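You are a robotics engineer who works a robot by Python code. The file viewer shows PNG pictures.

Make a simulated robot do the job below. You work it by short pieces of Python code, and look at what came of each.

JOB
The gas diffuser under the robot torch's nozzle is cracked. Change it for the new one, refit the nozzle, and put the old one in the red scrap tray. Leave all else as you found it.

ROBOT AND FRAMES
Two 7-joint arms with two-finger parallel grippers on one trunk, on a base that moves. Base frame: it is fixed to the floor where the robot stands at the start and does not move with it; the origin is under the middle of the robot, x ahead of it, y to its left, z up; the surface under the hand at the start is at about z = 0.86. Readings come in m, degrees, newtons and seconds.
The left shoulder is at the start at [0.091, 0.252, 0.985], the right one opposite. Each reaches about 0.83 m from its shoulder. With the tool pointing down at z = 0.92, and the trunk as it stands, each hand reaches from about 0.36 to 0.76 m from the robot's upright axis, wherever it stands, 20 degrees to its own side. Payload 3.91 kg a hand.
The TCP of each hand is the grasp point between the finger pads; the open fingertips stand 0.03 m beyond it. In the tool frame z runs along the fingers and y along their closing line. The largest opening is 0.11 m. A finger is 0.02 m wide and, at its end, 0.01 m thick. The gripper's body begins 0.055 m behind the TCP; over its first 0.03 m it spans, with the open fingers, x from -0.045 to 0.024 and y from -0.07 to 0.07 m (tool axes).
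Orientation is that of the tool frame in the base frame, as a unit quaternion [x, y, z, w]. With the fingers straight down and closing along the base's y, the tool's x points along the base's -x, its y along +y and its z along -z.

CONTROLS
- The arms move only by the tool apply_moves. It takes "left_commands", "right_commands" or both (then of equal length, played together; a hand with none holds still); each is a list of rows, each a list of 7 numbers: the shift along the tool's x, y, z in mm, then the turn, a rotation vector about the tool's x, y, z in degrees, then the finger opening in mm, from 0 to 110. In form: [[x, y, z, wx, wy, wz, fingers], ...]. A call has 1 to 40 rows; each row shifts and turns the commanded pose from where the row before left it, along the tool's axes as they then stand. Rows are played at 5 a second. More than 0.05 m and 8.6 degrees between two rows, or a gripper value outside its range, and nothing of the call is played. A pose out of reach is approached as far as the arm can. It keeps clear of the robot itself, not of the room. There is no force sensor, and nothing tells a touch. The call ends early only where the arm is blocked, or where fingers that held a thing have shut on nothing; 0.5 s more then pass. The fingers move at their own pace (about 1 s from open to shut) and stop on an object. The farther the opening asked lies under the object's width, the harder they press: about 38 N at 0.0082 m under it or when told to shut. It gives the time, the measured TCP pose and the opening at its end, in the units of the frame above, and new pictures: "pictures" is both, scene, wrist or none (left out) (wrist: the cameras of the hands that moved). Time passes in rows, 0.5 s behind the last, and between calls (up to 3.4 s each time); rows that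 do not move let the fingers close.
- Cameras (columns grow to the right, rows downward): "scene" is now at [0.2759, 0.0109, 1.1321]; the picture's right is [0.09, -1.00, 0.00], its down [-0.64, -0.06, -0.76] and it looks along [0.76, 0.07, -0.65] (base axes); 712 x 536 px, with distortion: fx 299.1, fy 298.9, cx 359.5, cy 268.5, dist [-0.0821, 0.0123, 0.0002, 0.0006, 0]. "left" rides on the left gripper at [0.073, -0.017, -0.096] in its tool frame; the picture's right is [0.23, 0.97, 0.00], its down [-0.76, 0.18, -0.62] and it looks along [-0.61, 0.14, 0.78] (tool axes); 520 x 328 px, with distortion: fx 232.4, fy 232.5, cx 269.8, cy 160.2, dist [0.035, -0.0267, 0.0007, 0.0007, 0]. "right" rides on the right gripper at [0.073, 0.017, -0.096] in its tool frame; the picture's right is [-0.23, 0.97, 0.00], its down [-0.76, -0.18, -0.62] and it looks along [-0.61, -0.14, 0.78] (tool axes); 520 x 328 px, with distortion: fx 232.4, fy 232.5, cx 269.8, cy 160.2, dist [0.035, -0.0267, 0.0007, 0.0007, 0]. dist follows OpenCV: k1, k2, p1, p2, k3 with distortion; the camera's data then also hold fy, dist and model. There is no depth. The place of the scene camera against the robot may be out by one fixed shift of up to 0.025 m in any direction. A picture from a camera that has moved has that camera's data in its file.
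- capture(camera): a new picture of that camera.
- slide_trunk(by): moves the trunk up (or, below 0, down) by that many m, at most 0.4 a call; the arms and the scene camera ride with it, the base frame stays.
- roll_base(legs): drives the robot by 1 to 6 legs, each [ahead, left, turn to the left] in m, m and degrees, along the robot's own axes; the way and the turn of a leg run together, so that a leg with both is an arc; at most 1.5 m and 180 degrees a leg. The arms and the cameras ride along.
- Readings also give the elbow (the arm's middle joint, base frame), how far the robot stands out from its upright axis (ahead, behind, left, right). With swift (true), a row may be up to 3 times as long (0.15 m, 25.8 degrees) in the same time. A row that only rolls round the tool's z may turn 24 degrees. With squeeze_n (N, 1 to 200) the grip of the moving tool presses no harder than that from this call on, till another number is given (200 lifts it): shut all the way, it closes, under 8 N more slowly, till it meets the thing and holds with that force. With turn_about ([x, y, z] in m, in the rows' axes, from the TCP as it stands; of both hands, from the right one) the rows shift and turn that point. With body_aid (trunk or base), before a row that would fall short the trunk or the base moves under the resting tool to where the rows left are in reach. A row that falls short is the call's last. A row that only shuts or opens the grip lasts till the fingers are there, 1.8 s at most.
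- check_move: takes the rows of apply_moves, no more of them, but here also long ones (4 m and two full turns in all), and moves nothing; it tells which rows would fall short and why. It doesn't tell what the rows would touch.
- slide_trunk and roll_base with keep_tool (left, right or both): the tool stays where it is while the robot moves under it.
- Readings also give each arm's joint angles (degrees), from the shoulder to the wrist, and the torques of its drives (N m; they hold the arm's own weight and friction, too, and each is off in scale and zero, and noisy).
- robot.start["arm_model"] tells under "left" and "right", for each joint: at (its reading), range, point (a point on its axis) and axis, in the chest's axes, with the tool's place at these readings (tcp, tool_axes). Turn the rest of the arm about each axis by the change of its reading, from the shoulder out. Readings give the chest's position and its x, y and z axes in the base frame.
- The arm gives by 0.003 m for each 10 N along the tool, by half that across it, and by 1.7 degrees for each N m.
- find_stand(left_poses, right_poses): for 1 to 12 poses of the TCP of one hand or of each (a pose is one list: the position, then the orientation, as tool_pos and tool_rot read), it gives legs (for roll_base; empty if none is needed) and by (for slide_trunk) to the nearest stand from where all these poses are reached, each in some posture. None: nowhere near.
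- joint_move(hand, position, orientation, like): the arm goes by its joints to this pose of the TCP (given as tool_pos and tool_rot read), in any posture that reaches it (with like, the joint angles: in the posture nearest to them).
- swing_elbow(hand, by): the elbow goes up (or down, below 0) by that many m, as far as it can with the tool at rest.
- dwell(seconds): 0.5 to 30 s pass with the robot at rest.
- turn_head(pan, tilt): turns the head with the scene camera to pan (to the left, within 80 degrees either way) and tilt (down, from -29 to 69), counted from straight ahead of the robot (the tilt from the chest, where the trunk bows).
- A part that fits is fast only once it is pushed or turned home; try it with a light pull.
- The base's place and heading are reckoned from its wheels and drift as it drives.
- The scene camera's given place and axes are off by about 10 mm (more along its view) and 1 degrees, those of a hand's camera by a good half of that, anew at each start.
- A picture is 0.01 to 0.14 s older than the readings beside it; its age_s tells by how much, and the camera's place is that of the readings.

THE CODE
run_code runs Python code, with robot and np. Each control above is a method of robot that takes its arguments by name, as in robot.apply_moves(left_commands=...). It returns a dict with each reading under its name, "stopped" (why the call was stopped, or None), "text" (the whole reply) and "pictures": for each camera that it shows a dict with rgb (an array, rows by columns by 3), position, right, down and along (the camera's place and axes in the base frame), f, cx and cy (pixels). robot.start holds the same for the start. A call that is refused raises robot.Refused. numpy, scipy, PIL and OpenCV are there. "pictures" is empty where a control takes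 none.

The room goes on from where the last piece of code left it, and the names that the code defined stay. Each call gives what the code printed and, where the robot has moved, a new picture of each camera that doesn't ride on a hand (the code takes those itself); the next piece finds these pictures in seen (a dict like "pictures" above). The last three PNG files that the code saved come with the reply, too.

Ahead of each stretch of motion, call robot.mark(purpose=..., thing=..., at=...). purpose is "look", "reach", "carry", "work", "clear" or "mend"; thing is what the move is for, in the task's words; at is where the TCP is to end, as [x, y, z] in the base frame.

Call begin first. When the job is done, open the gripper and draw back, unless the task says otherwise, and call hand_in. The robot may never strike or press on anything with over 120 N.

Request:
begin()

```text
The code runs in /workdir/runs/start0.
time: 0.0
left_tool_pos: [0.5031, 0.3516, 1.0457]
left_tool_rot: [-0.001, 1.0, 0.0, 0.001]
left_grip_width: 0.1103
left_joint angles: [7.8, 133.3, 44.3, 90.6, 127.2, -95.4, 29.4]
left_joint torques: [13.63, 9.04, 5.3, -2.08, 0.13, 0.14, -0.02]
left_elbow: [0.2273, 0.4819, 1.1869]
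right_tool_pos: [0.4192, -0.1078, 1.0882]
right_tool_rot: [0.001, 1.0, 0.0, 0.0]
right_grip_width: 0.1101
right_joint angles: [153.1, 26.4, -70.0, 98.7, -58.7, 115.2, -96.1]
right_joint torques: [14.7, 0.54, 7.02, -3.35, -0.06, 0.04, 0.12]
right_elbow: [0.3664, -0.3748, 1.1354]
trunk travel left (down, up): [-0.244, 0.27]
robot x, y, heading: [0.0043, 0.0, 0.0]
stands out: [0.554, 0.322, 0.56, 0.447]
chest position: [0.0751, 0.0, 0.9981]
chest axes: [[0.8036, 0.0, -0.5951], [0.0, 1.0, 0.0], [0.5951, 0.0, 0.8036]]
head pan, tilt: [5.4, 40.3]
at 0 s; pictures: scene
```

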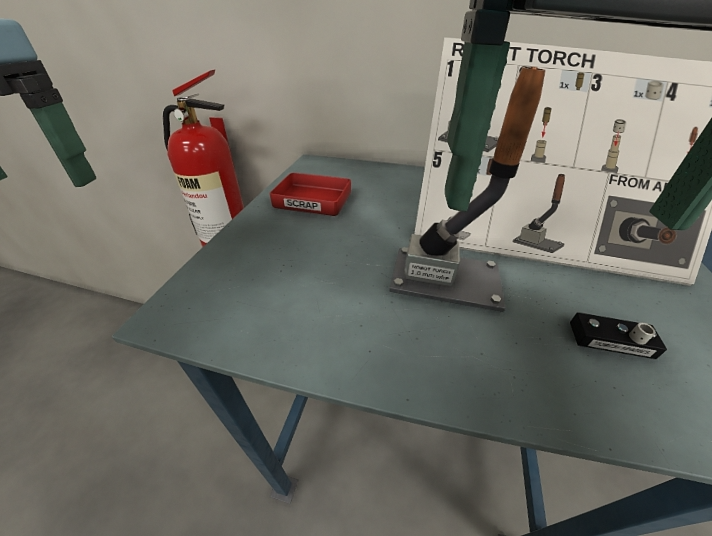

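```python
import numpy as np, cv2
from PIL import Image
print(robot.start.keys())
print(robot.start['text'])
print(robot.start['arm_model'])
def save(p,name,scale=2,crop=None):
    im=p['rgb']
    if crop: im=im[crop[1]:crop[3],crop[0]:crop[2]]
    im=cv2.resize(im,None,fx=scale,fy=scale,interpolation=cv2.INTER_CUBIC)
    Image.fromarray(im).save(name)
P0={}
for c in ['scene','left','right']:
    r=robot.capture(camera=c)
    p=r['pictures'][c]; P0[c]=p
    print({k:v for k,v in p.items() if k!='rgb'})
    save(p,c+'0.png',2)
```

```text
dict_keys(['stopped', 'text', 'time', 'left_tool_pos', 'left_tool_rot', 'left_grip_width', 'left_joint angles', 'left_joint torques', 'left_elbow', 'right_tool_pos', 'right_tool_rot', 'right_grip_width', 'right_joint angles', 'right_joint torques', 'right_elbow', 'trunk travel left (down, up)', 'robot x, y, heading', 'stands out', 'chest position', 'chest axes', 'head pan, tilt', 'pictures', 'arm_model'])
time: 0.0
left_tool_pos: [0.5031, 0.3516, 1.0457]
left_tool_rot: [-0.001, 1.0, 0.0, 0.001]
left_grip_width: 0.1103
left_joint angles: [7.8, 133.3, 44.3, 90.6, 127.2, -95.4, 29.4]
left_joint torques: [13.63, 9.04, 5.3, -2.08, 0.13, 0.14, -0.02]
left_elbow: [0.2273, 0.4819, 1.1869]
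right_tool_pos: [0.4192, -0.1078, 1.0882]
right_tool_rot: [0.001, 1.0, 0.0, 0.0]
right_grip_width: 0.1101
right_joint angles: [153.1, 26.4, -70.0, 98.7, -58.7, 115.2, -96.1]
right_joint torques: [14.7, 0.54, 7.02, -3.35, -0.06, 0.04, 0.12]
right_elbow: [0.3664, -0.3748, 1.1354]
trunk travel left (down, up): [-0.244, 0.27]
robot x, y, heading: [0.0043, 0.0, 0.0]
stands out: [0.554, 0.322, 0.56, 0.447]
chest position: [0.0751, 0.0, 0.9981]
chest axes: [[0.8036, 0.0, -0.5951], [0.0, 1.0, 0.0], [0.5951, 0.0, 0.8036]]
head pan, tilt: [5.4, 40.3]
{'left': {'at': [7.81, 133.35, 44.29, 90.61, 127.24, -95.42, 29.36], 'range': [[-66.0, 170.0], [-23.0, 147.0], [-147.0, 147.0], [2.0, 144.0], [-164.0, 164.0], [-115.0, 115.0], [-172.0, 172.0]], 'point': [[0.02, 0.182, 0.0], [0.02, 0.252, 0.0], [0.0107, 0.3246, 0.0679], [0.0082, 0.4796, 0.2443], [0.0686, 0.4534, 0.3232], [0.2025, 0.3517, 0.4471], [0.2353, 0.3517, 0.4029]], 'axis': [[0.0, -1.0, 0.0], [0.9907, 0.0, 0.1359], [0.0933, -0.7272, -0.68], [0.7626, 0.4913, -0.4208], [-0.6411, 0.4871, -0.5931], [-0.3927, -0.8721, -0.2918], [-0.5959, -0.0004, 0.8031]], 'slides': [False, False, False, False, False, False, False], 'tcp': [0.3157, 0.3517, 0.2945], 'tool_axes': [[-0.8031, -0.0011, -0.5959], [-0.0011, 1.0, -0.0003], [0.5959, 0.0004, -0.8031]]}, 'right': {'at': [153.08, 26.4, -70.04, 98.73, -58.66, 115.16, -96.1], 'range': [[-66.0, 170.0], [-23.0, 147.0], [-147.0, 147.0], [2.0, 144.0], [-164.0, 164.0], [-115.0, 115.0], [-172.0, 172.0]], 'point': [[0.02, -0.182, 0.0], [0.02, -0.252, 0.0], [0.0605, -0.2964, 0.0797], [0.1515, -0.3747, 0.2816], [0.1458, -0.2957, 0.347], [0.1091, -0.1077, 0.4306], [0.1418, -0.1077, 0.3864]], 'axis': [[0.0, -1.0, 0.0], [0.8917, 0.0, -0.4527], [0.4055, -0.4447, 0.7986], [-0.9068, -0.3058, 0.2901], [-0.1754, 0.8996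, 0.4], [-0.799, 0.1073, -0.5916], [0.5951, 0.0007, -0.8036]], 'slides': [False, False, False, False, False, False, False], 'tcp': [0.2222, -0.1076, 0.2779], 'tool_axes': [[-0.8036, 0.0009, -0.5951], [0.0003, 1.0, 0.0011], [0.5951, 0.0007, -0.8036]]}}
{'position': array([0.2759, 0.0109, 1.1321]), 'right': array([ 0.0939, -0.9956,  0.    ]), 'down': array([-0.6439, -0.0608, -0.7627]), 'along': array([ 0.7593,  0.0716, -0.6468]), 'f': 299.1, 'cx': 359.5, 'cy': 268.5, 'fy': 298.9, 'dist': array([-0.0821,  0.0123,  0.0002,  0.0006,  0.    ]), 'model': 'radial', 'age_s': 0.042}
{'position': array([0.4314, 0.3343, 1.1423]), 'right': array([-2.301e-01,  9.732e-01, -6.000e-04]), 'down': array([0.7614, 0.1804, 0.6227]), 'along': array([ 0.6061,  0.1428, -0.7824]), 'f': 232.4, 'cx': 269.8, 'cy': 160.2, 'fy': 232.5, 'dist': array([ 0.035 , -0.0267,  0.0007,  0.0007,  0.    ]), 'model': 'radial', 'age_s': 0.026}
{'position': array([ 0.3468, -0.0908,  1.1839]), 'right': array([ 2.280e-01,  9.736e-01, -5.000e-04]), 'down': array([ 0.7608, -0.1779,  0.6241]), 'along': array([ 0.6075, -0.1426, -0.7814]), 'f': 232.4, 'cx': 269.8, 'cy': 160.2, 'fy': 232.5, 'dist': array([ 0.035 , -0.0267,  0.0007,  0.0007,  0.    ]), 'model': 'radial', 'age_s': 0.04}
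at 0 s; pictures: scene0.png, left0.png, right0.png
```

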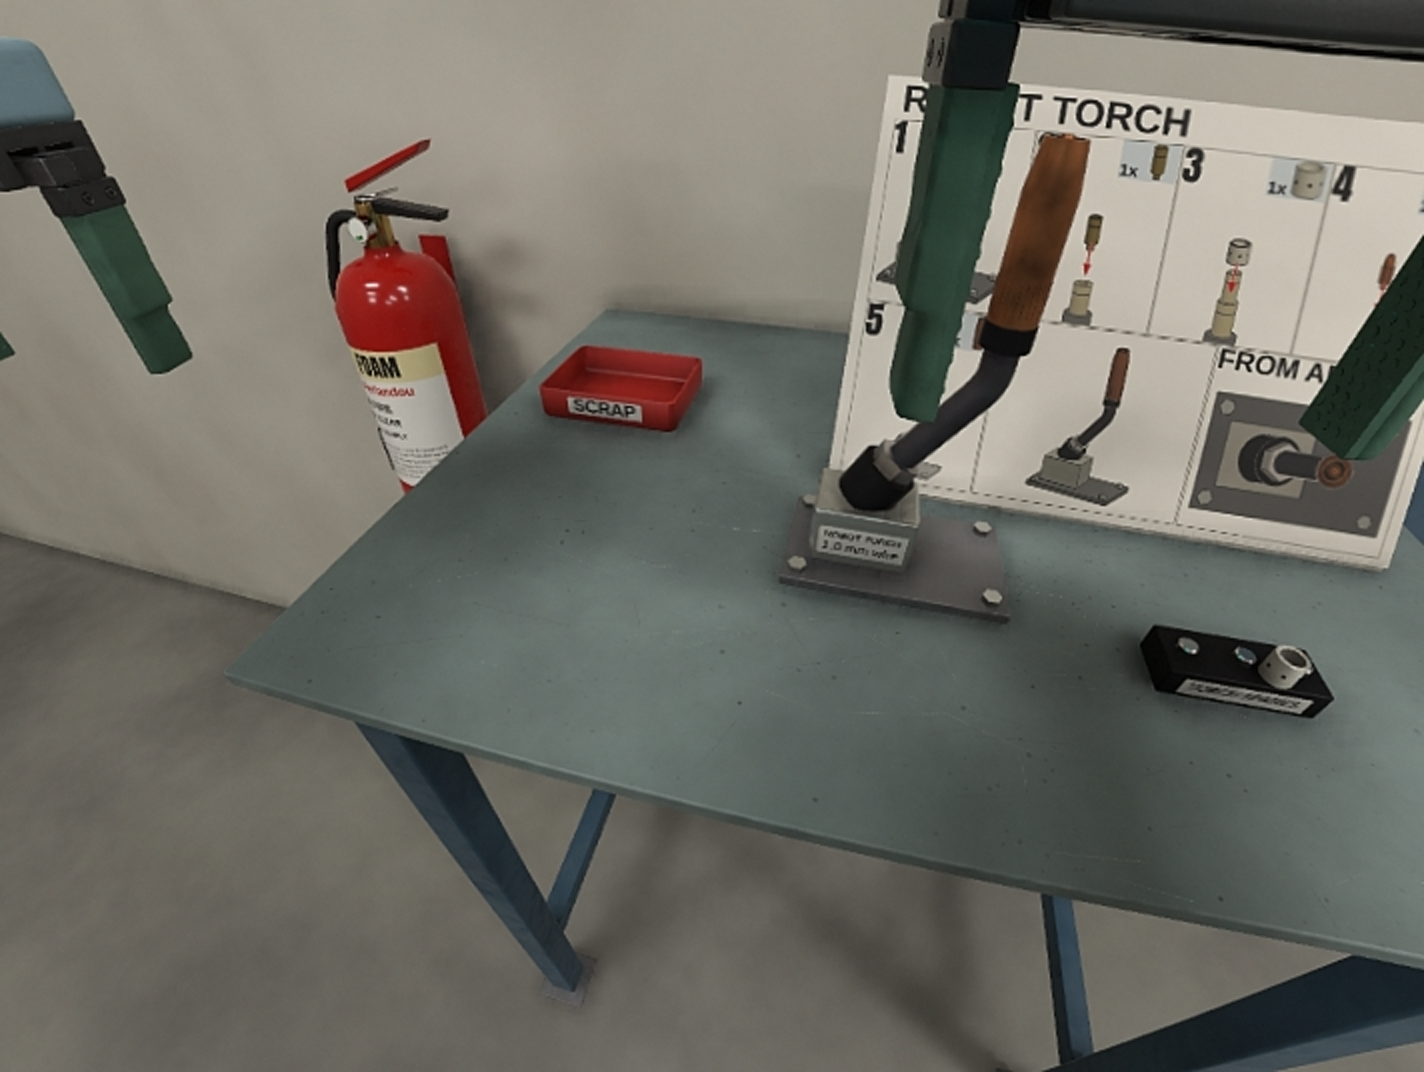

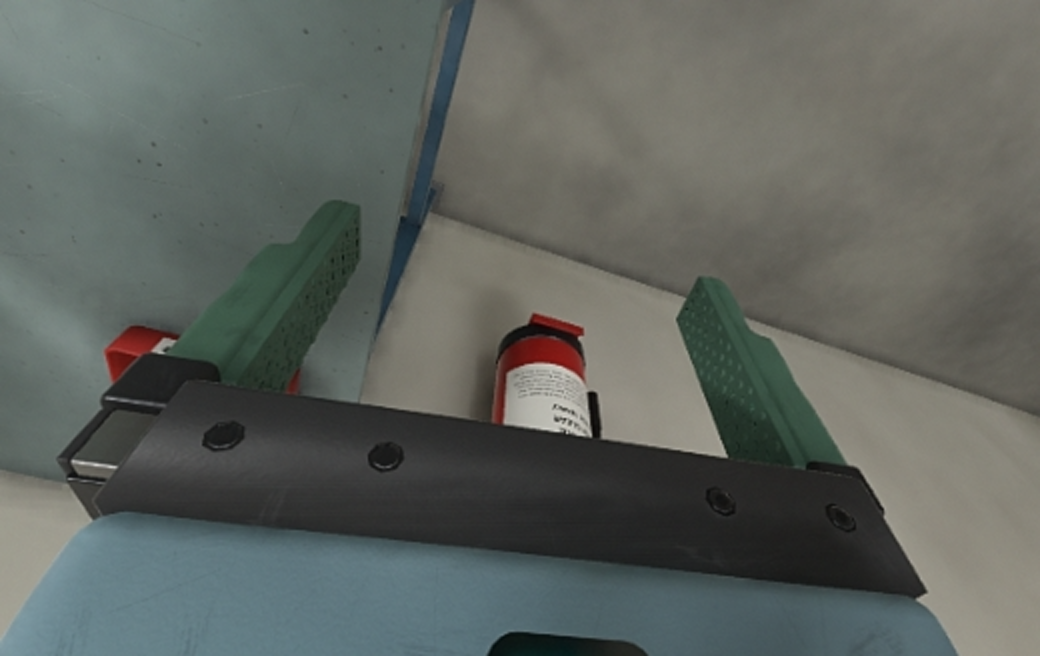

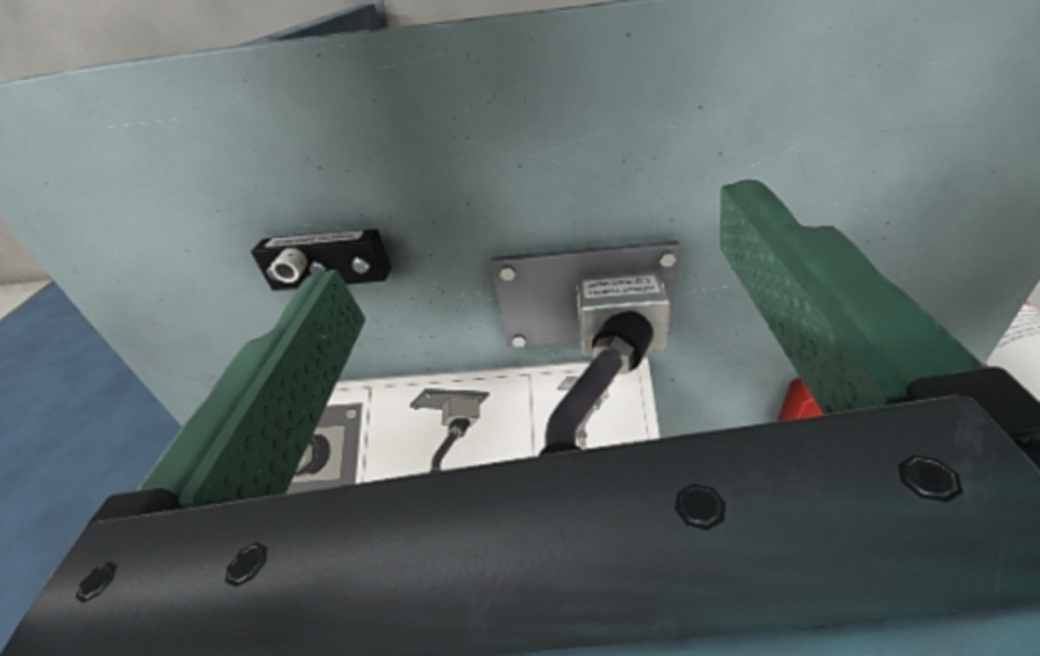

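```python
save(P0['scene'],'a.png',4,(410,20,712,300))
save(P0['scene'],'b.png',8,(555,290,685,380))
save(P0['right'],'c.png',8,(110,100,220,170))
def ray(p,u,v):
    K=np.array([[p['f'],0,p['cx']],[0,p['fy'],p['cy']],[0,0,1]])
    n=cv2.undistortPointsIter(np.array([[[u,v]]],float),K,np.array(p['dist']),None,None,(3,100,1e-9))[0,0]
    d=n[0]*np.array(p['right'])+n[1]*np.array(p['down'])+np.array(p['along'])
    return np.array(p['position']),d/np.linalg.norm(d)
def onz(p,u,v,z):
    o,d=ray(p,u,v); return o+d*(z-o[2])/d[2]
def tri(obs):
    A=np.zeros((3,3));b=np.zeros(3)
    R=[ray(*o) for o in obs]
    for o,d in R:
        M=np.eye(3)-np.outer(d,d);A+=M;b+=M@o
    x=np.linalg.solve(A,b)
    return x,[round(float(np.linalg.norm(np.cross(x-o,d))),4) for o,d in R]
def proj(p,X):
    K=np.array([[p['f'],0,p['cx']],[0,p['fy'],p['cy']],[0,0,1]])
    X=np.atleast_2d(X)-p['position']
    c=X@np.array([p['right'],p['down'],p['along']]).T
    return cv2.projectPoints(c,np.zeros(3),np.zeros(3),K,np.array(p['dist']))[0][:,0]
S=P0['scene'];R=P0['right']
for n,a,b in [('boltFL',(797,563),(668,260)),('boltFR',(992,597),(507,273)),('boltBR',(982,527),(518,341)),('peg1',(1188,646),(360,265)),('diff',(1294,658),(284,270))]:
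    print(n,tri([(S,a[0]/2-.25,a[1]/2-.25),(R,b[0]/2-.25,b[1]/2-.25)]))
for n,a in [('tableFL',(228,674)),('tableBL',(606,310)),('edge',(1420,955)),('tray',(620,420)),('boardR',(1385,568)),('boardL',(920,497))]:
    print(n,onz(S,a[0]/2,a[1]/2,0.86))
```

```text
boltFL (array([ 0.57973106, -0.02300753,  0.84473199]), [0.0115, 0.0115])
boltFR (array([ 0.568162  , -0.16080487,  0.83478529]), [0.0135, 0.0135])
boltBR (array([ 0.65223128, -0.17402699,  0.82989051]), [0.0127, 0.0127])
peg1 (array([ 0.52594803, -0.27685702,  0.8445235 ]), [0.0144, 0.0144])
diff (array([ 0.50867539, -0.32966218,  0.85918215]), [0.0145, 0.0145])
tableFL [0.44593989 0.31377628 0.86      ]
tableBL [1.03936828 0.23165052 0.86      ]
edge [ 0.3562373  -0.27261272  0.86      ]
tray [0.75276428 0.14749047 0.86      ]
boardR [ 0.60625625 -0.44444263  0.86      ]
boardL [ 0.6574172  -0.10880422  0.86      ]
at 0 s; pictures: a.png, b.png, c.png
```

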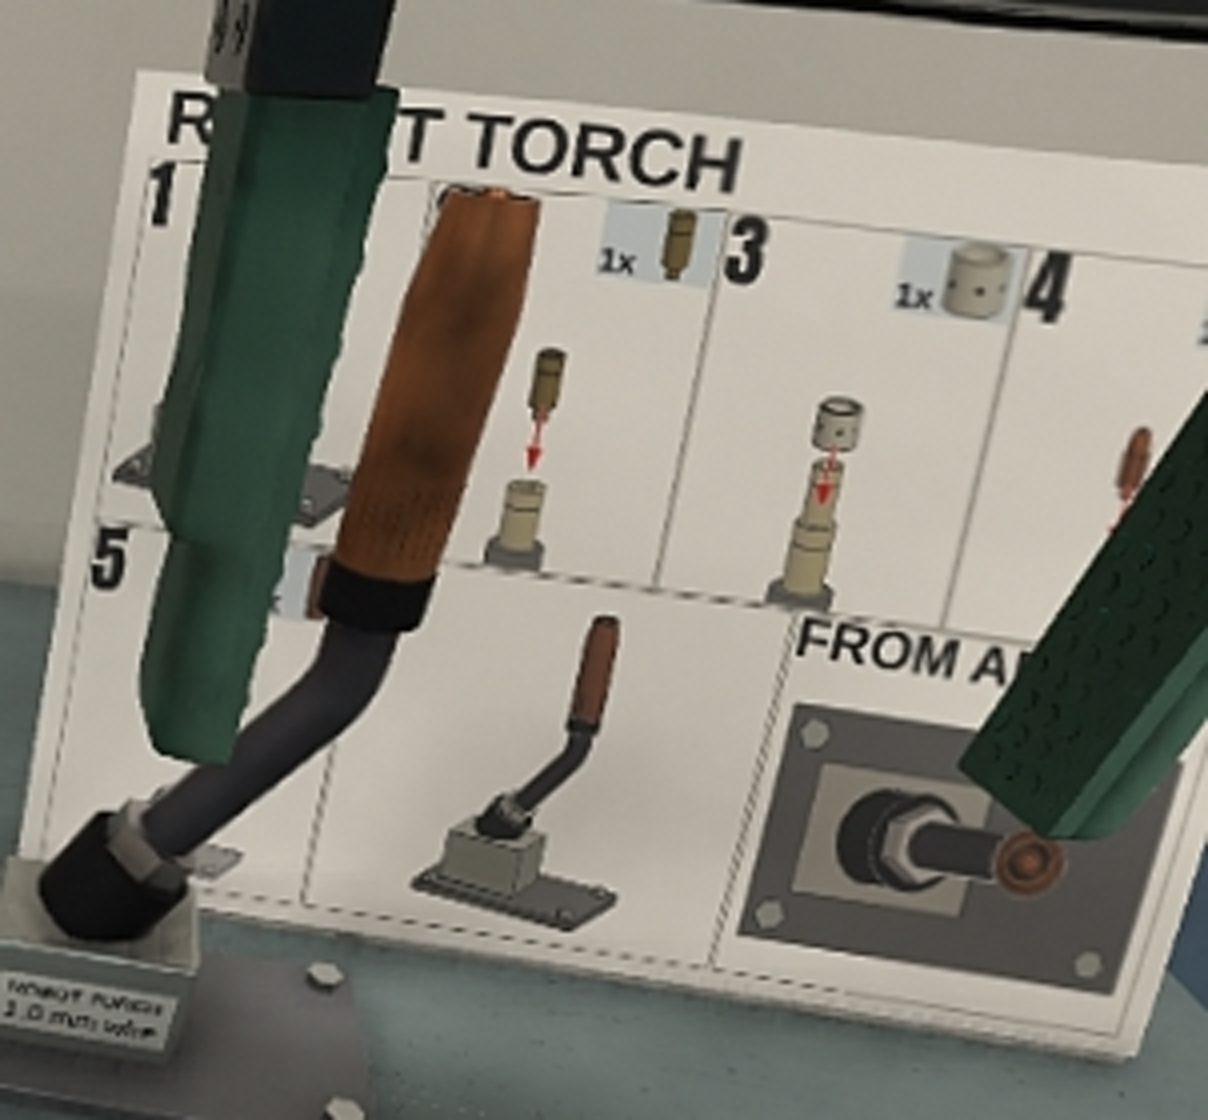

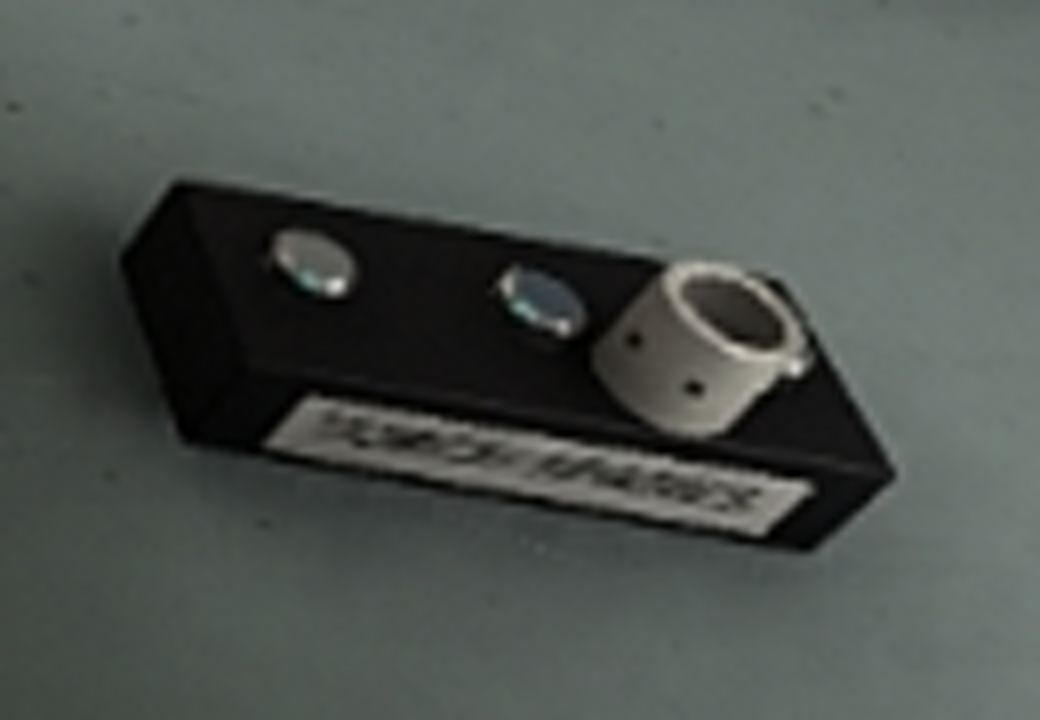

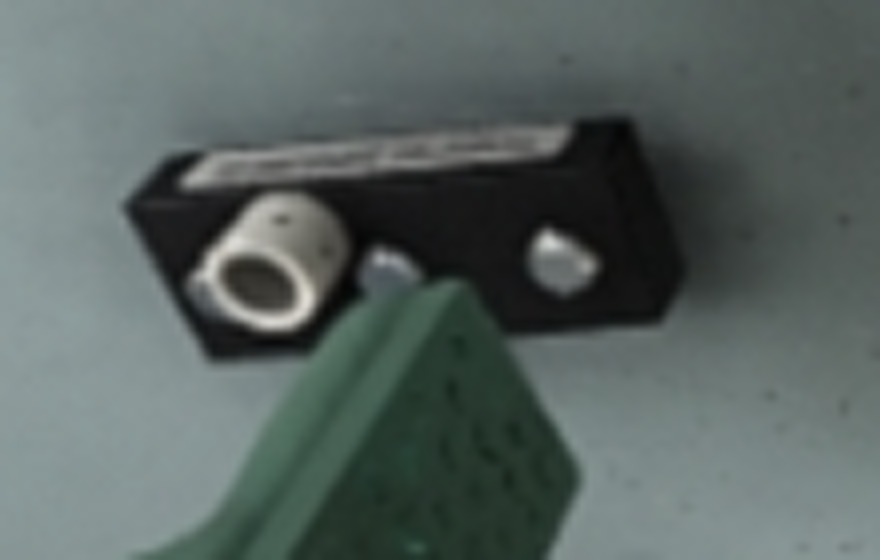

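```python
from scipy.spatial.transform import Rotation as Rot
np.set_printoptions(precision=4,suppress=True,linewidth=150)
st=robot.start
def pose(r,h): return np.array(r[h+'_tool_pos']),Rot.from_quat(r[h+'_tool_rot']).as_matrix()
def tips(r,h):
    p,Rm=pose(r,h);w=r[h+'_grip_width']/2
    return np.array([p+Rm@np.array([sx*0.01,sy*w,0.03]) for sy in(-1,1) for sx in(-1,1)])
def zoom(p,name,crop,scale,pts=None,grid=10,gain=1.0):
    im=p['rgb'][crop[1]:crop[3],crop[0]:crop[2]]
    im=(255*(im/255.)**(1/gain)).astype(np.uint8)
    im=cv2.resize(im,None,fx=scale,fy=scale,interpolation=cv2.INTER_CUBIC).copy()
    f=lambda u,v:(int(round((u-crop[0]+.5)*scale-.5)),int(round((v-crop[1]+.5)*scale-.5)))
    if grid:
        for u in range((crop[0]//grid+1)*grid,crop[2],grid):
            x=f(u,0)[0];cv2.line(im,(x,0),(x,8),(255,255,0),1);cv2.putText(im,str(u),(x-12,20),0,0.4,(255,255,0),1)
        for v in range((crop[1]//grid+1)*grid,crop[3],grid):
            y=f(0,v)[1];cv2.line(im,(0,y),(8,y),(255,255,0),1);cv2.putText(im,str(v),(10,y+4),0,0.4,(255,255,0),1)
    if pts is not None:
        for u,v in pts:
            if abs(u)<1e4 and abs(v)<1e4: cv2.circle(im,f(u,v),2,(255,0,255),-1)
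    if name: Image.fromarray(im).save(name)
    return im
def mont(ims,name):
    H=max(i.shape[0] for i in ims)
    Image.fromarray(np.hstack([np.pad(i,((0,H-i.shape[0]),(0,4),(0,0))) for i in ims])).save(name)
L=P0['left']
a=proj(S,tips(st,'right'));b=proj(S,tips(st,'left'));c=proj(R,tips(st,'right'));d=proj(L,tips(st,'left'))
print(a,b,c,d,sep='\n')
mont([zoom(S,None,(0,130,110,230),5,b),zoom(S,None,(410,150,510,250),5,a),zoom(S,None,(612,150,712,250),5,a)],'a.png')
mont([zoom(R,None,(120,110,200,190),8,c),zoom(R,None,(340,70,420,150),8,c)],'b.png')
mont([zoom(L,None,(120,80,200,160),8,d),zoom(L,None,(320,120,400,200),8,d)],'c.png')
```

```text
[[693.4009 212.1764]
 [722.0591 231.8522]
 [501.9263 198.0215]
 [512.8798 216.6808]]
[[ 95.6727 186.556 ]
 [ 80.1798 196.0167]
 [ 10.9554 186.098 ]
 [ -7.5742 194.8326]]
[[194.313  155.7711]
 [180.7311 131.1151]
 [361.2447 123.5147]
 [361.7853  92.8078]]
[[179.2517 122.2241]
 [178.9156  91.4673]
 [345.9069 154.9584]
 [359.5756 130.223 ]]
at 0 s; pictures: a.png, b.png, c.png
```

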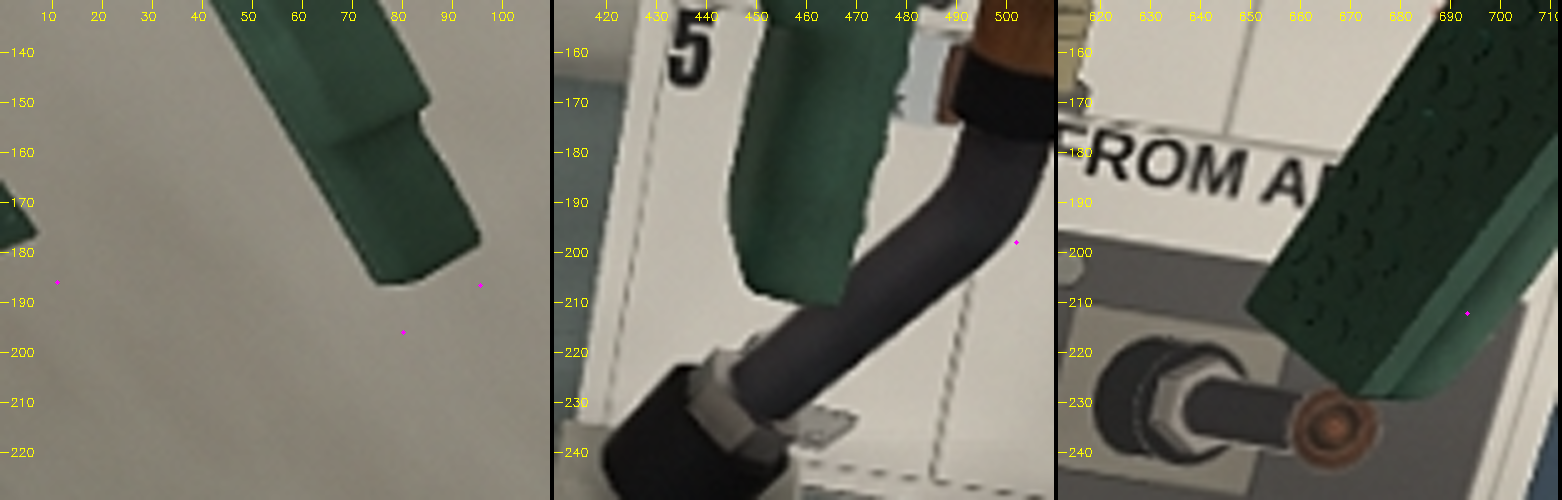

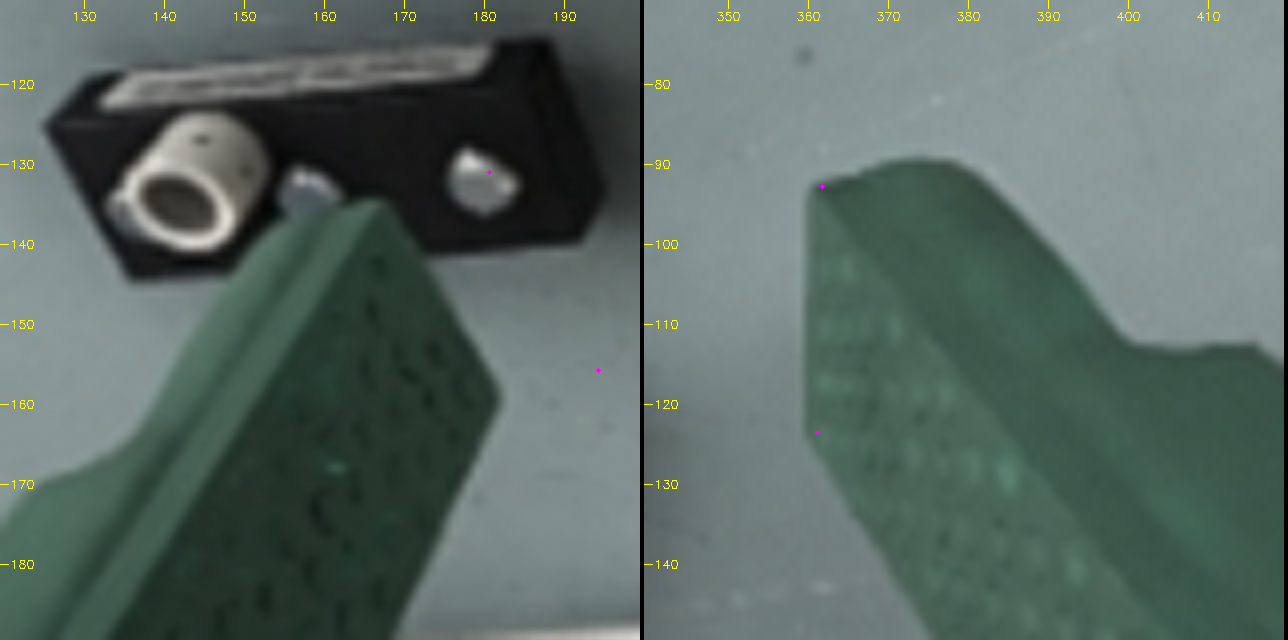

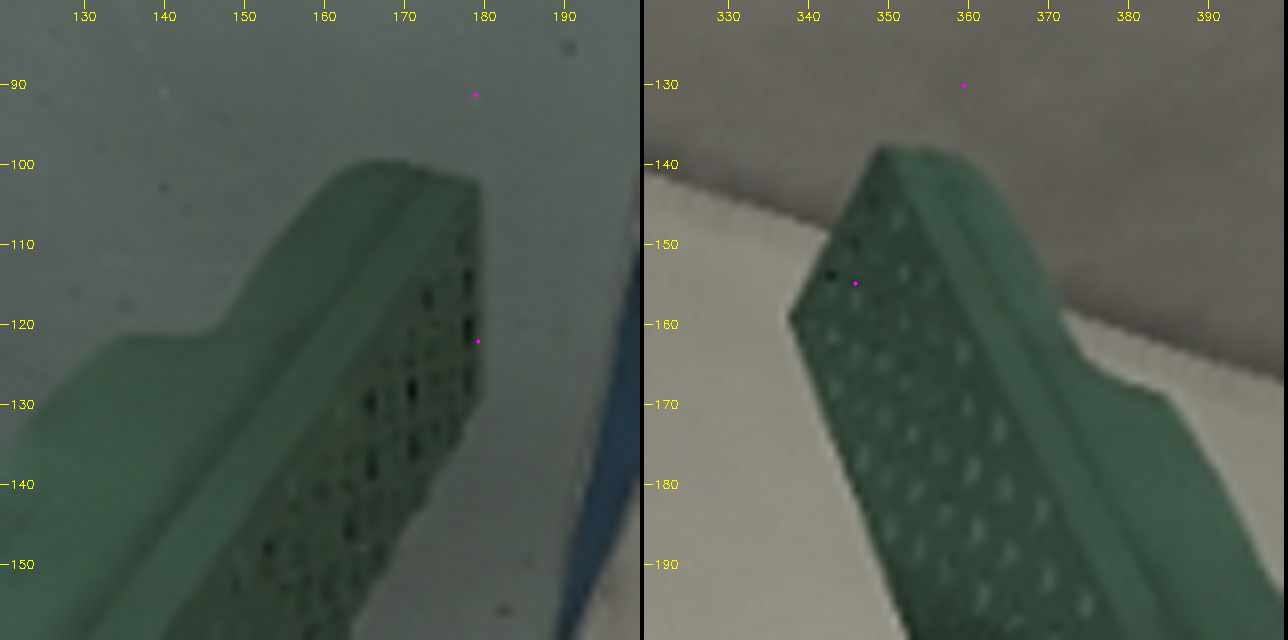

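```python
zoom(S,'a.png',(375,205,535,325),9,gain=1.3);
zoom(R,'b.png',(230,105,390,225),9,gain=1.1);
mont([zoom(S,None,(565,300,675,370),7,gain=1.8),zoom(R,None,(115,105,205,155),8,gain=1.8)],'c.png')
```

```text
at 0 s; pictures: a.png, b.png, c.png
```

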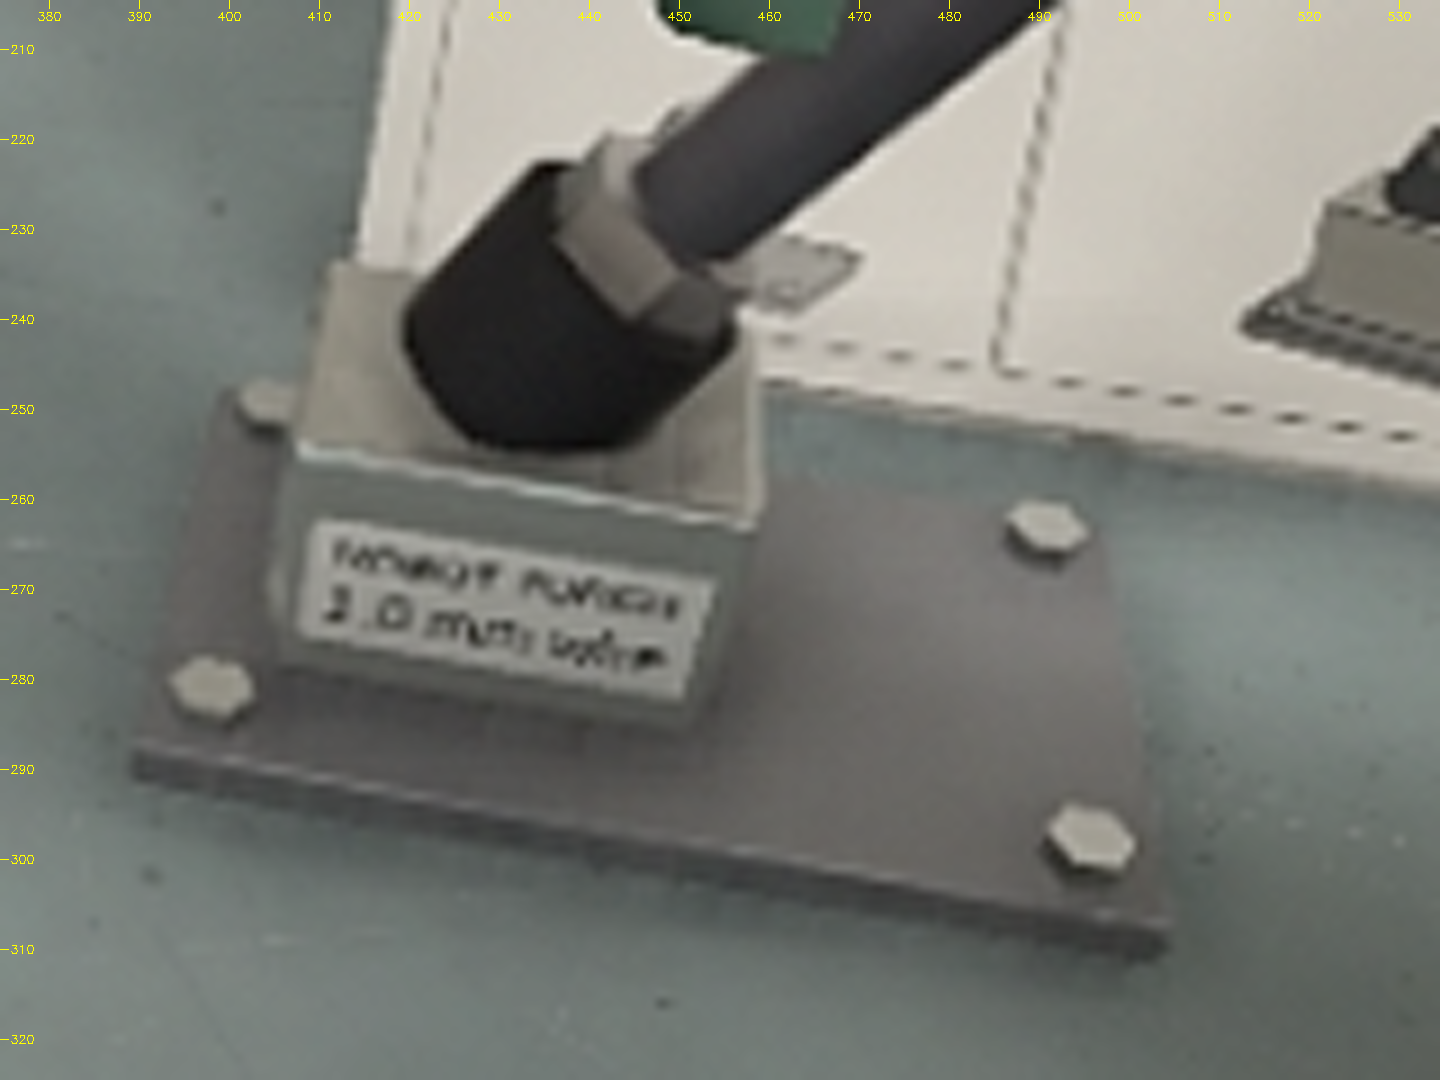

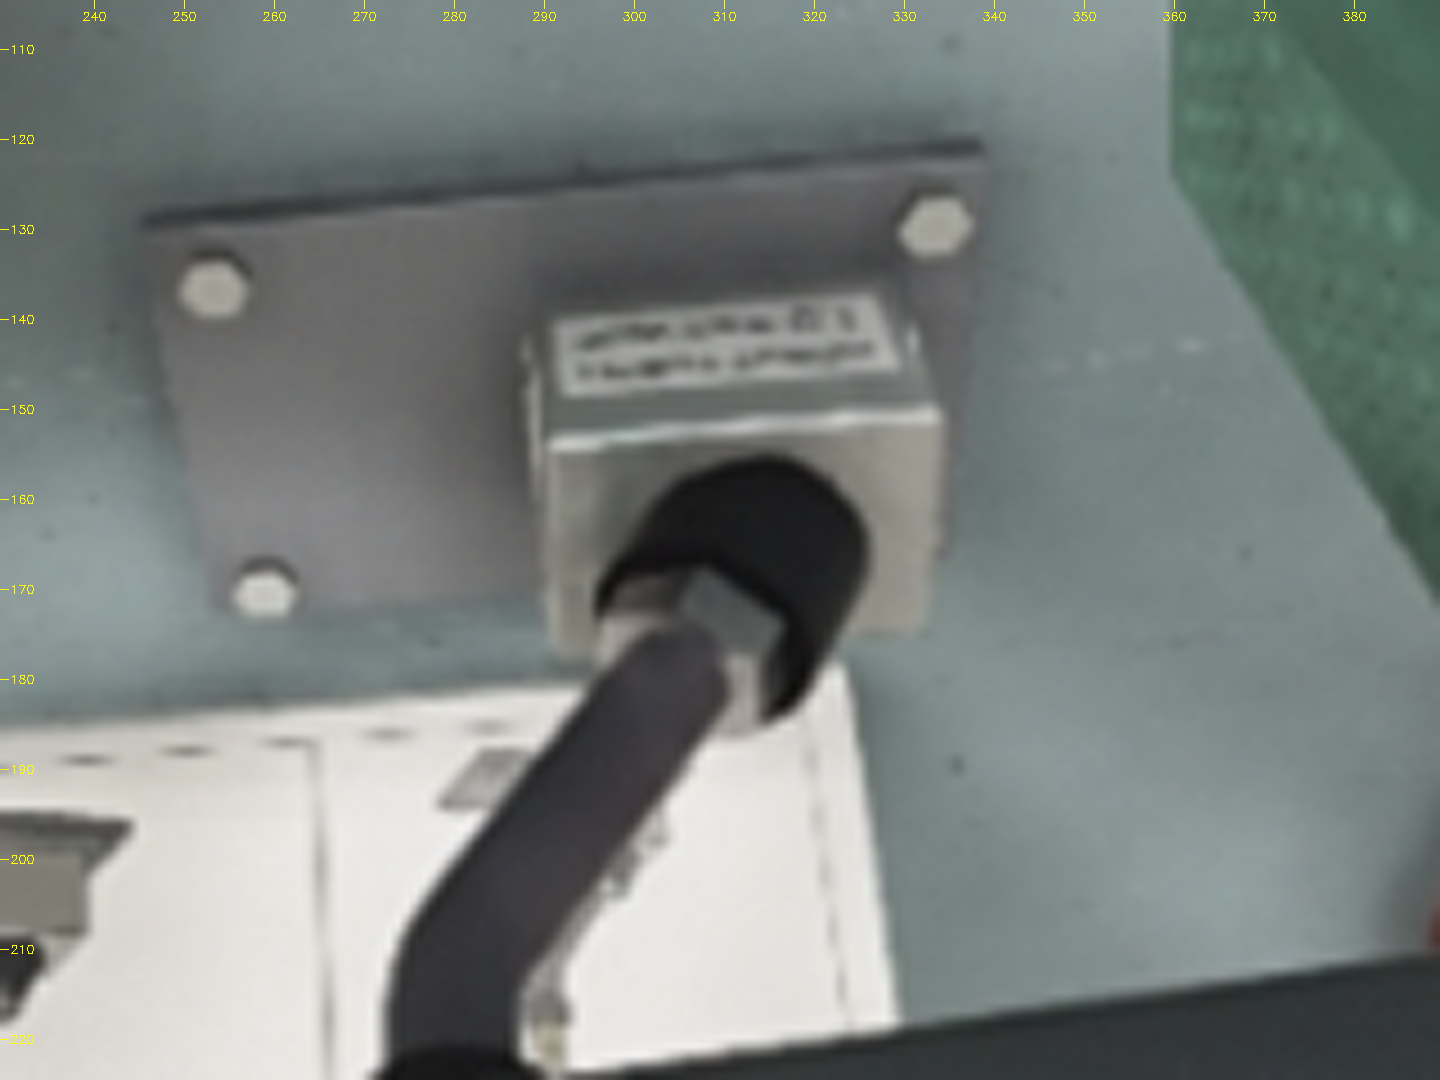

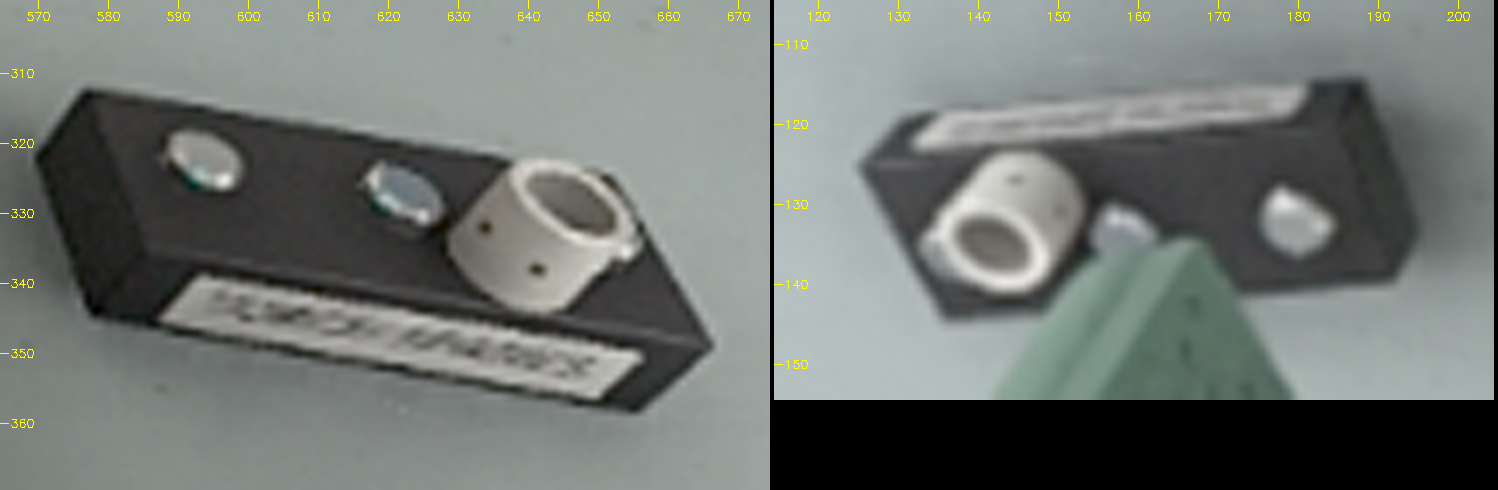

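```python
from scipy.optimize import least_squares
import scipy.ndimage as ndi
V={'S0':dict(p=S,cam='scene',r=st),'R0':dict(p=R,cam='right',r=st),'L0':dict(p=L,cam='left',r=st)}
OBS=[]  # (view,name,u,v,sigma)
def Z(x,y,crop,scale,off=0): return (crop[0]+(x-off+.5)/scale-.5,crop[1]+(y+.5)/scale-.5)
def add(v,n,uv,s=0.4): OBS.append((v,n,uv[0],uv[1],s))
for n,a,b in [('boltFL',(213,686),(936,226)),('boltFR',(1091,836),(214,290)),('boltBR',(1048,526),(265,594)),
  ('labTL',(314,519),(902,371)),('labTR',(714,581),(563,397)),('labBR',(684,699),(553,320)),('labBL',(297,635),(874,294)),
  ('t_a',(218,207),(957,765)),('t_b',(152,876),(951,43)),('brdT',(996,371),(315,742)),('brdP',(861,257),(437,806))]:
    add('S0',n,Z(*a,(375,205),9));add('R0',n,Z(*b,(230,105),9))
for n,a,b in [('peg1',(205,158),(1297,224)),('newtop',(571,200),(994,252)),('blkFR',(714,345),(858,165)),('blkBL',(87,89),(1395,280)),('l2a',(645,352),(911,150)),('l2b',(158,321),(1309,86))]:
    add('S0',n,Z(*a,(565,300),7));add('R0',n,Z(*b,(115,105),8,774))
# finger corner obs: (view,hand,sx,sy,u,v)
FO=[('S0','right',-1,-1,649,211),('S0','right',1,-1,671,229.5),('S0','right',1,1,466.5,210.5),('S0','left',-1,1,7,176.5),('S0','left',1,-1,75,186.5),
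('R0','right',-1,-1,182.3,159.3),('R0','right',1,-1,167.3,134.3),('R0','right',-1,1,359.6,124),('R0','right',1,1,360.2,92.5),
('L0','left',-1,-1,179.8,129.5),('L0','left',1,-1,179.6,102.2),('L0','left',-1,1,337.5,159),('L0','left',1,1,349,137.5)]
CAL={c:np.zeros(6) for c in['scene','left','right']}
def cor(p,cam,cal=None):
    c=(cal or CAL)[cam];M=np.array([p['right'],p['down'],p['along']]).T
    q=dict(p);q['position']=np.array(p['position'])+M@c[:3]
    M2=M@Rot.from_rotvec(c[3:]).as_matrix();q['right'],q['down'],q['along']=M2.T
    return q
def fproj(p,X):
    c=(np.atleast_2d(X)-p['position'])@np.array([p['right'],p['down'],p['along']]).T
    x=c[:,0]/c[:,2];y=c[:,1]/c[:,2];r2=x*x+y*y;k1,k2,p1,p2,k3=p['dist']
    g=1+k1*r2+k2*r2*r2
    return np.c_[p['f']*(x*g+2*p1*x*y+p2*(r2+2*x*x))+p['cx'],p['fy']*(y*g+p1*(r2+2*y*y)+2*p2*x*y)+p['cy']]
PTS={};G=np.array([0.01,0.0,0.03,0.86])
def C(v): return cor(V[v]['p'],V[v]['cam'])
def BA(verbose=True):
    global G
    names=sorted({o[1] for o in OBS if sum(q[1]==o[1] for q in OBS)>1})
    for n in names:
        if n not in PTS:
            ob=[(C(o[0]),o[2],o[3]) for o in OBS if o[1]==n]
            PTS[n]=onz(*ob[0],G[3]) if n.startswith('t_') else tri(ob)[0]
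    idx={n:i for i,n in enumerate(names)}
    byv={v:[o for o in OBS if o[0]==v and o[1] in idx] for v in V}
    arr={v:(np.array([idx[o[1]] for o in l],int),np.array([o[2:4] for o in l]),np.array([o[4] for o in l])) for v,l in byv.items() if l}
    ti=[idx[n] for n in names if n.startswith('t_')]
    def f(x,det=False):
        cal={'scene':x[:6],'left':x[6:12],'right':x[12:18]};g=x[18:22];X=x[22:].reshape(-1,3)
        cs={v:cor(V[v]['p'],V[v]['cam'],cal) for v in V}
        res=[x[:3]/0.018,x[3:6]/0.015,x[6:9]/0.005,x[9:12]/0.009,x[12:15]/0.005,x[15:18]/0.009,(g-[0.01,0,0.03,0.86])/[0.001,0.001,0.002,0.01],(X[ti,2]-g[3])/0.0003]
        for v,(i,uv,s) in arr.items():
            e=fproj(cs[v],X[i])-uv;res.append((e/s[:,None]).ravel())
            if det:
                print(v,len(i),'rms',np.sqrt((e**2).mean()).round(2),[(names[k],ee.round(1)) for k,ee in zip(i,e) if np.abs(ee).max()>1.3])
        for v,h,sx,sy,u,w in FO:
            r=V[v]['r'];p,Rm=pose(r,h)
            e=fproj(cs[v],p+Rm@np.array([sx*g[0],sy*(r[h+'_grip_width']/2+g[1]),g[2]]))[0]-[u,w];res.append(e/0.8)
            if det and np.abs(e).max()>1.0: print(v,h,sx,sy,e)
        return np.concatenate(res)
    x0=np.concatenate([CAL['scene'],CAL['left'],CAL['right'],G]+[PTS[n] for n in names])
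    s=least_squares(f,x0,x_scale=0.01,loss='soft_l1',f_scale=2.0)
    x=s.x;CAL.update(scene=x[:6],left=x[6:12],right=x[12:18]);G=x[18:22]
    sd=np.sqrt(np.diag(np.linalg.inv(s.jac.T@s.jac)))
    for n in names: PTS[n]=x[22+3*idx[n]:25+3*idx[n]]
    if verbose:
        f(x,True)
        for i,c in enumerate(['scene','left','right']): print(c,CAL[c],sd[6*i:6*i+6])
        print('G',G,sd[18:22])
        for n in names:
            if not n.startswith('t_'): print(n,PTS[n],sd[22+3*idx[n]:25+3*idx[n]])
BA()
def specks(p,thr=5):
    g=p['rgb'].astype(float).mean(2)
    d=ndi.gaussian_filter(g,2.2)-ndi.gaussian_filter(g,0.7)
    rgb=ndi.gaussian_filter(p['rgb'].astype(float),(2,2,0))
    tab=(rgb[...,1]>rgb[...,0]*1.02)&(rgb[...,1]<rgb[...,0]*1.3)&(rgb[...,2]>rgb[...,1]*.9)&(rgb[...,2]<rgb[...,1]*1.08)&(g>45)
    sm=ndi.median_filter(g,5);rng=ndi.maximum_filter(sm,9)-ndi.minimum_filter(sm,9)
    tab=ndi.binary_erosion(tab,iterations=3)&(rng<14)
    m=(d==ndi.maximum_filter(d,5))&(d>thr*g/110)&tab
    out=[]
    for v,u in zip(*np.nonzero(m)):
        du=.5*(d[v,u-1]-d[v,u+1])/(d[v,u-1]-2*d[v,u]+d[v,u+1]);dv=.5*(d[v-1,u]-d[v+1,u])/(d[v-1,u]-2*d[v,u]+d[v+1,u])
        out.append((u+du,v+dv,d[v,u]))
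    return np.array(out).reshape(-1,3)
def ortho(v,z=None,xr=(0.3,1.05),yr=(-0.55,0.4),res=0.001):
    z=G[3] if z is None else z
    xs=np.arange(xr[1],xr[0],-res);ys=np.arange(yr[1],yr[0],-res)
    X,Y=np.meshgrid(xs,ys,indexing='ij');c=C(v)
    uv=fproj(c,np.c_[X.ravel(),Y.ravel(),np.full(X.size,z)]).reshape(*X.shape,2).astype(np.float32)
    return cv2.remap(c['rgb'],uv[...,0],uv[...,1],cv2.INTER_CUBIC)
im=ortho('S0').copy()
for v,col in [('S0',(255,0,0)),('R0',(0,255,0)),('L0',(255,255,0))]:
    sp=specks(V[v]['p'],3.5);print(v,len(sp))
    for u,w,_ in sp:
        X=onz(C(v),u,w,G[3]);cv2.circle(im,(int((0.4-X[1])*1000),int((1.05-X[0])*1000)),3,col,1)
Image.fromarray(im).save('a.png')
```

```text
S0 17 rms 0.07 []
R0 17 rms 0.09 []
scene [ 0.0192  0.0041 -0.011  -0.0086  0.0003 -0.0193] [0.0012 0.0019 0.0014 0.0067 0.003  0.0022]
left [ 0.0029 -0.0027 -0.012   0.0013  0.0019  0.0023] [0.0015 0.0017 0.002  0.0086 0.0085 0.0045]
right [ 0.0034 -0.0023  0.0064 -0.003   0.0067  0.0053] [0.0008 0.0015 0.0018 0.0074 0.0041 0.0031]
G [0.0098 0.001  0.0298 0.8573] [0.0002 0.0004 0.0018 0.0048]
blkBL [ 0.5175 -0.2472  0.8776] [0.0034 0.0035 0.0045]
blkFR [ 0.4714 -0.3301  0.8784] [0.0028 0.005  0.0046]
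boltBR [ 0.6096 -0.1659  0.8695] [0.0054 0.0026 0.0053]
boltFL [ 0.555  -0.0332  0.8706] [0.0039 0.0006 0.0044]
boltFR [ 0.5389 -0.156   0.8705] [0.0036 0.002  0.0045]
brdP [ 0.6641 -0.1428  0.8818] [0.0069 0.0024 0.0056]
brdT [ 0.6514 -0.1663  0.8696] [0.0068 0.0029 0.0059]
l2a [ 0.4727 -0.3227  0.8738] [0.0028 0.0049 0.0046]
l2b [ 0.4832 -0.2535  0.8598] [0.0029 0.0035 0.0046]
labBL [ 0.5641 -0.045   0.8737] [0.004  0.0006 0.0044]
labBR [ 0.555  -0.0998  0.8756] [0.0038 0.0012 0.0043]
labTL [ 0.5654 -0.0448  0.8948] [0.0037 0.0006 0.0039]
labTR [ 0.5566 -0.0998  0.8964] [0.0035 0.0011 0.0039]
newtop [ 0.487  -0.3062  0.8925] [0.0029 0.0045 0.0043]
peg1 [ 0.499  -0.2566  0.8827] [0.003  0.0035 0.0043]
S0 106
R0 63
L0 41
at 0 s; pictures: a.png
```

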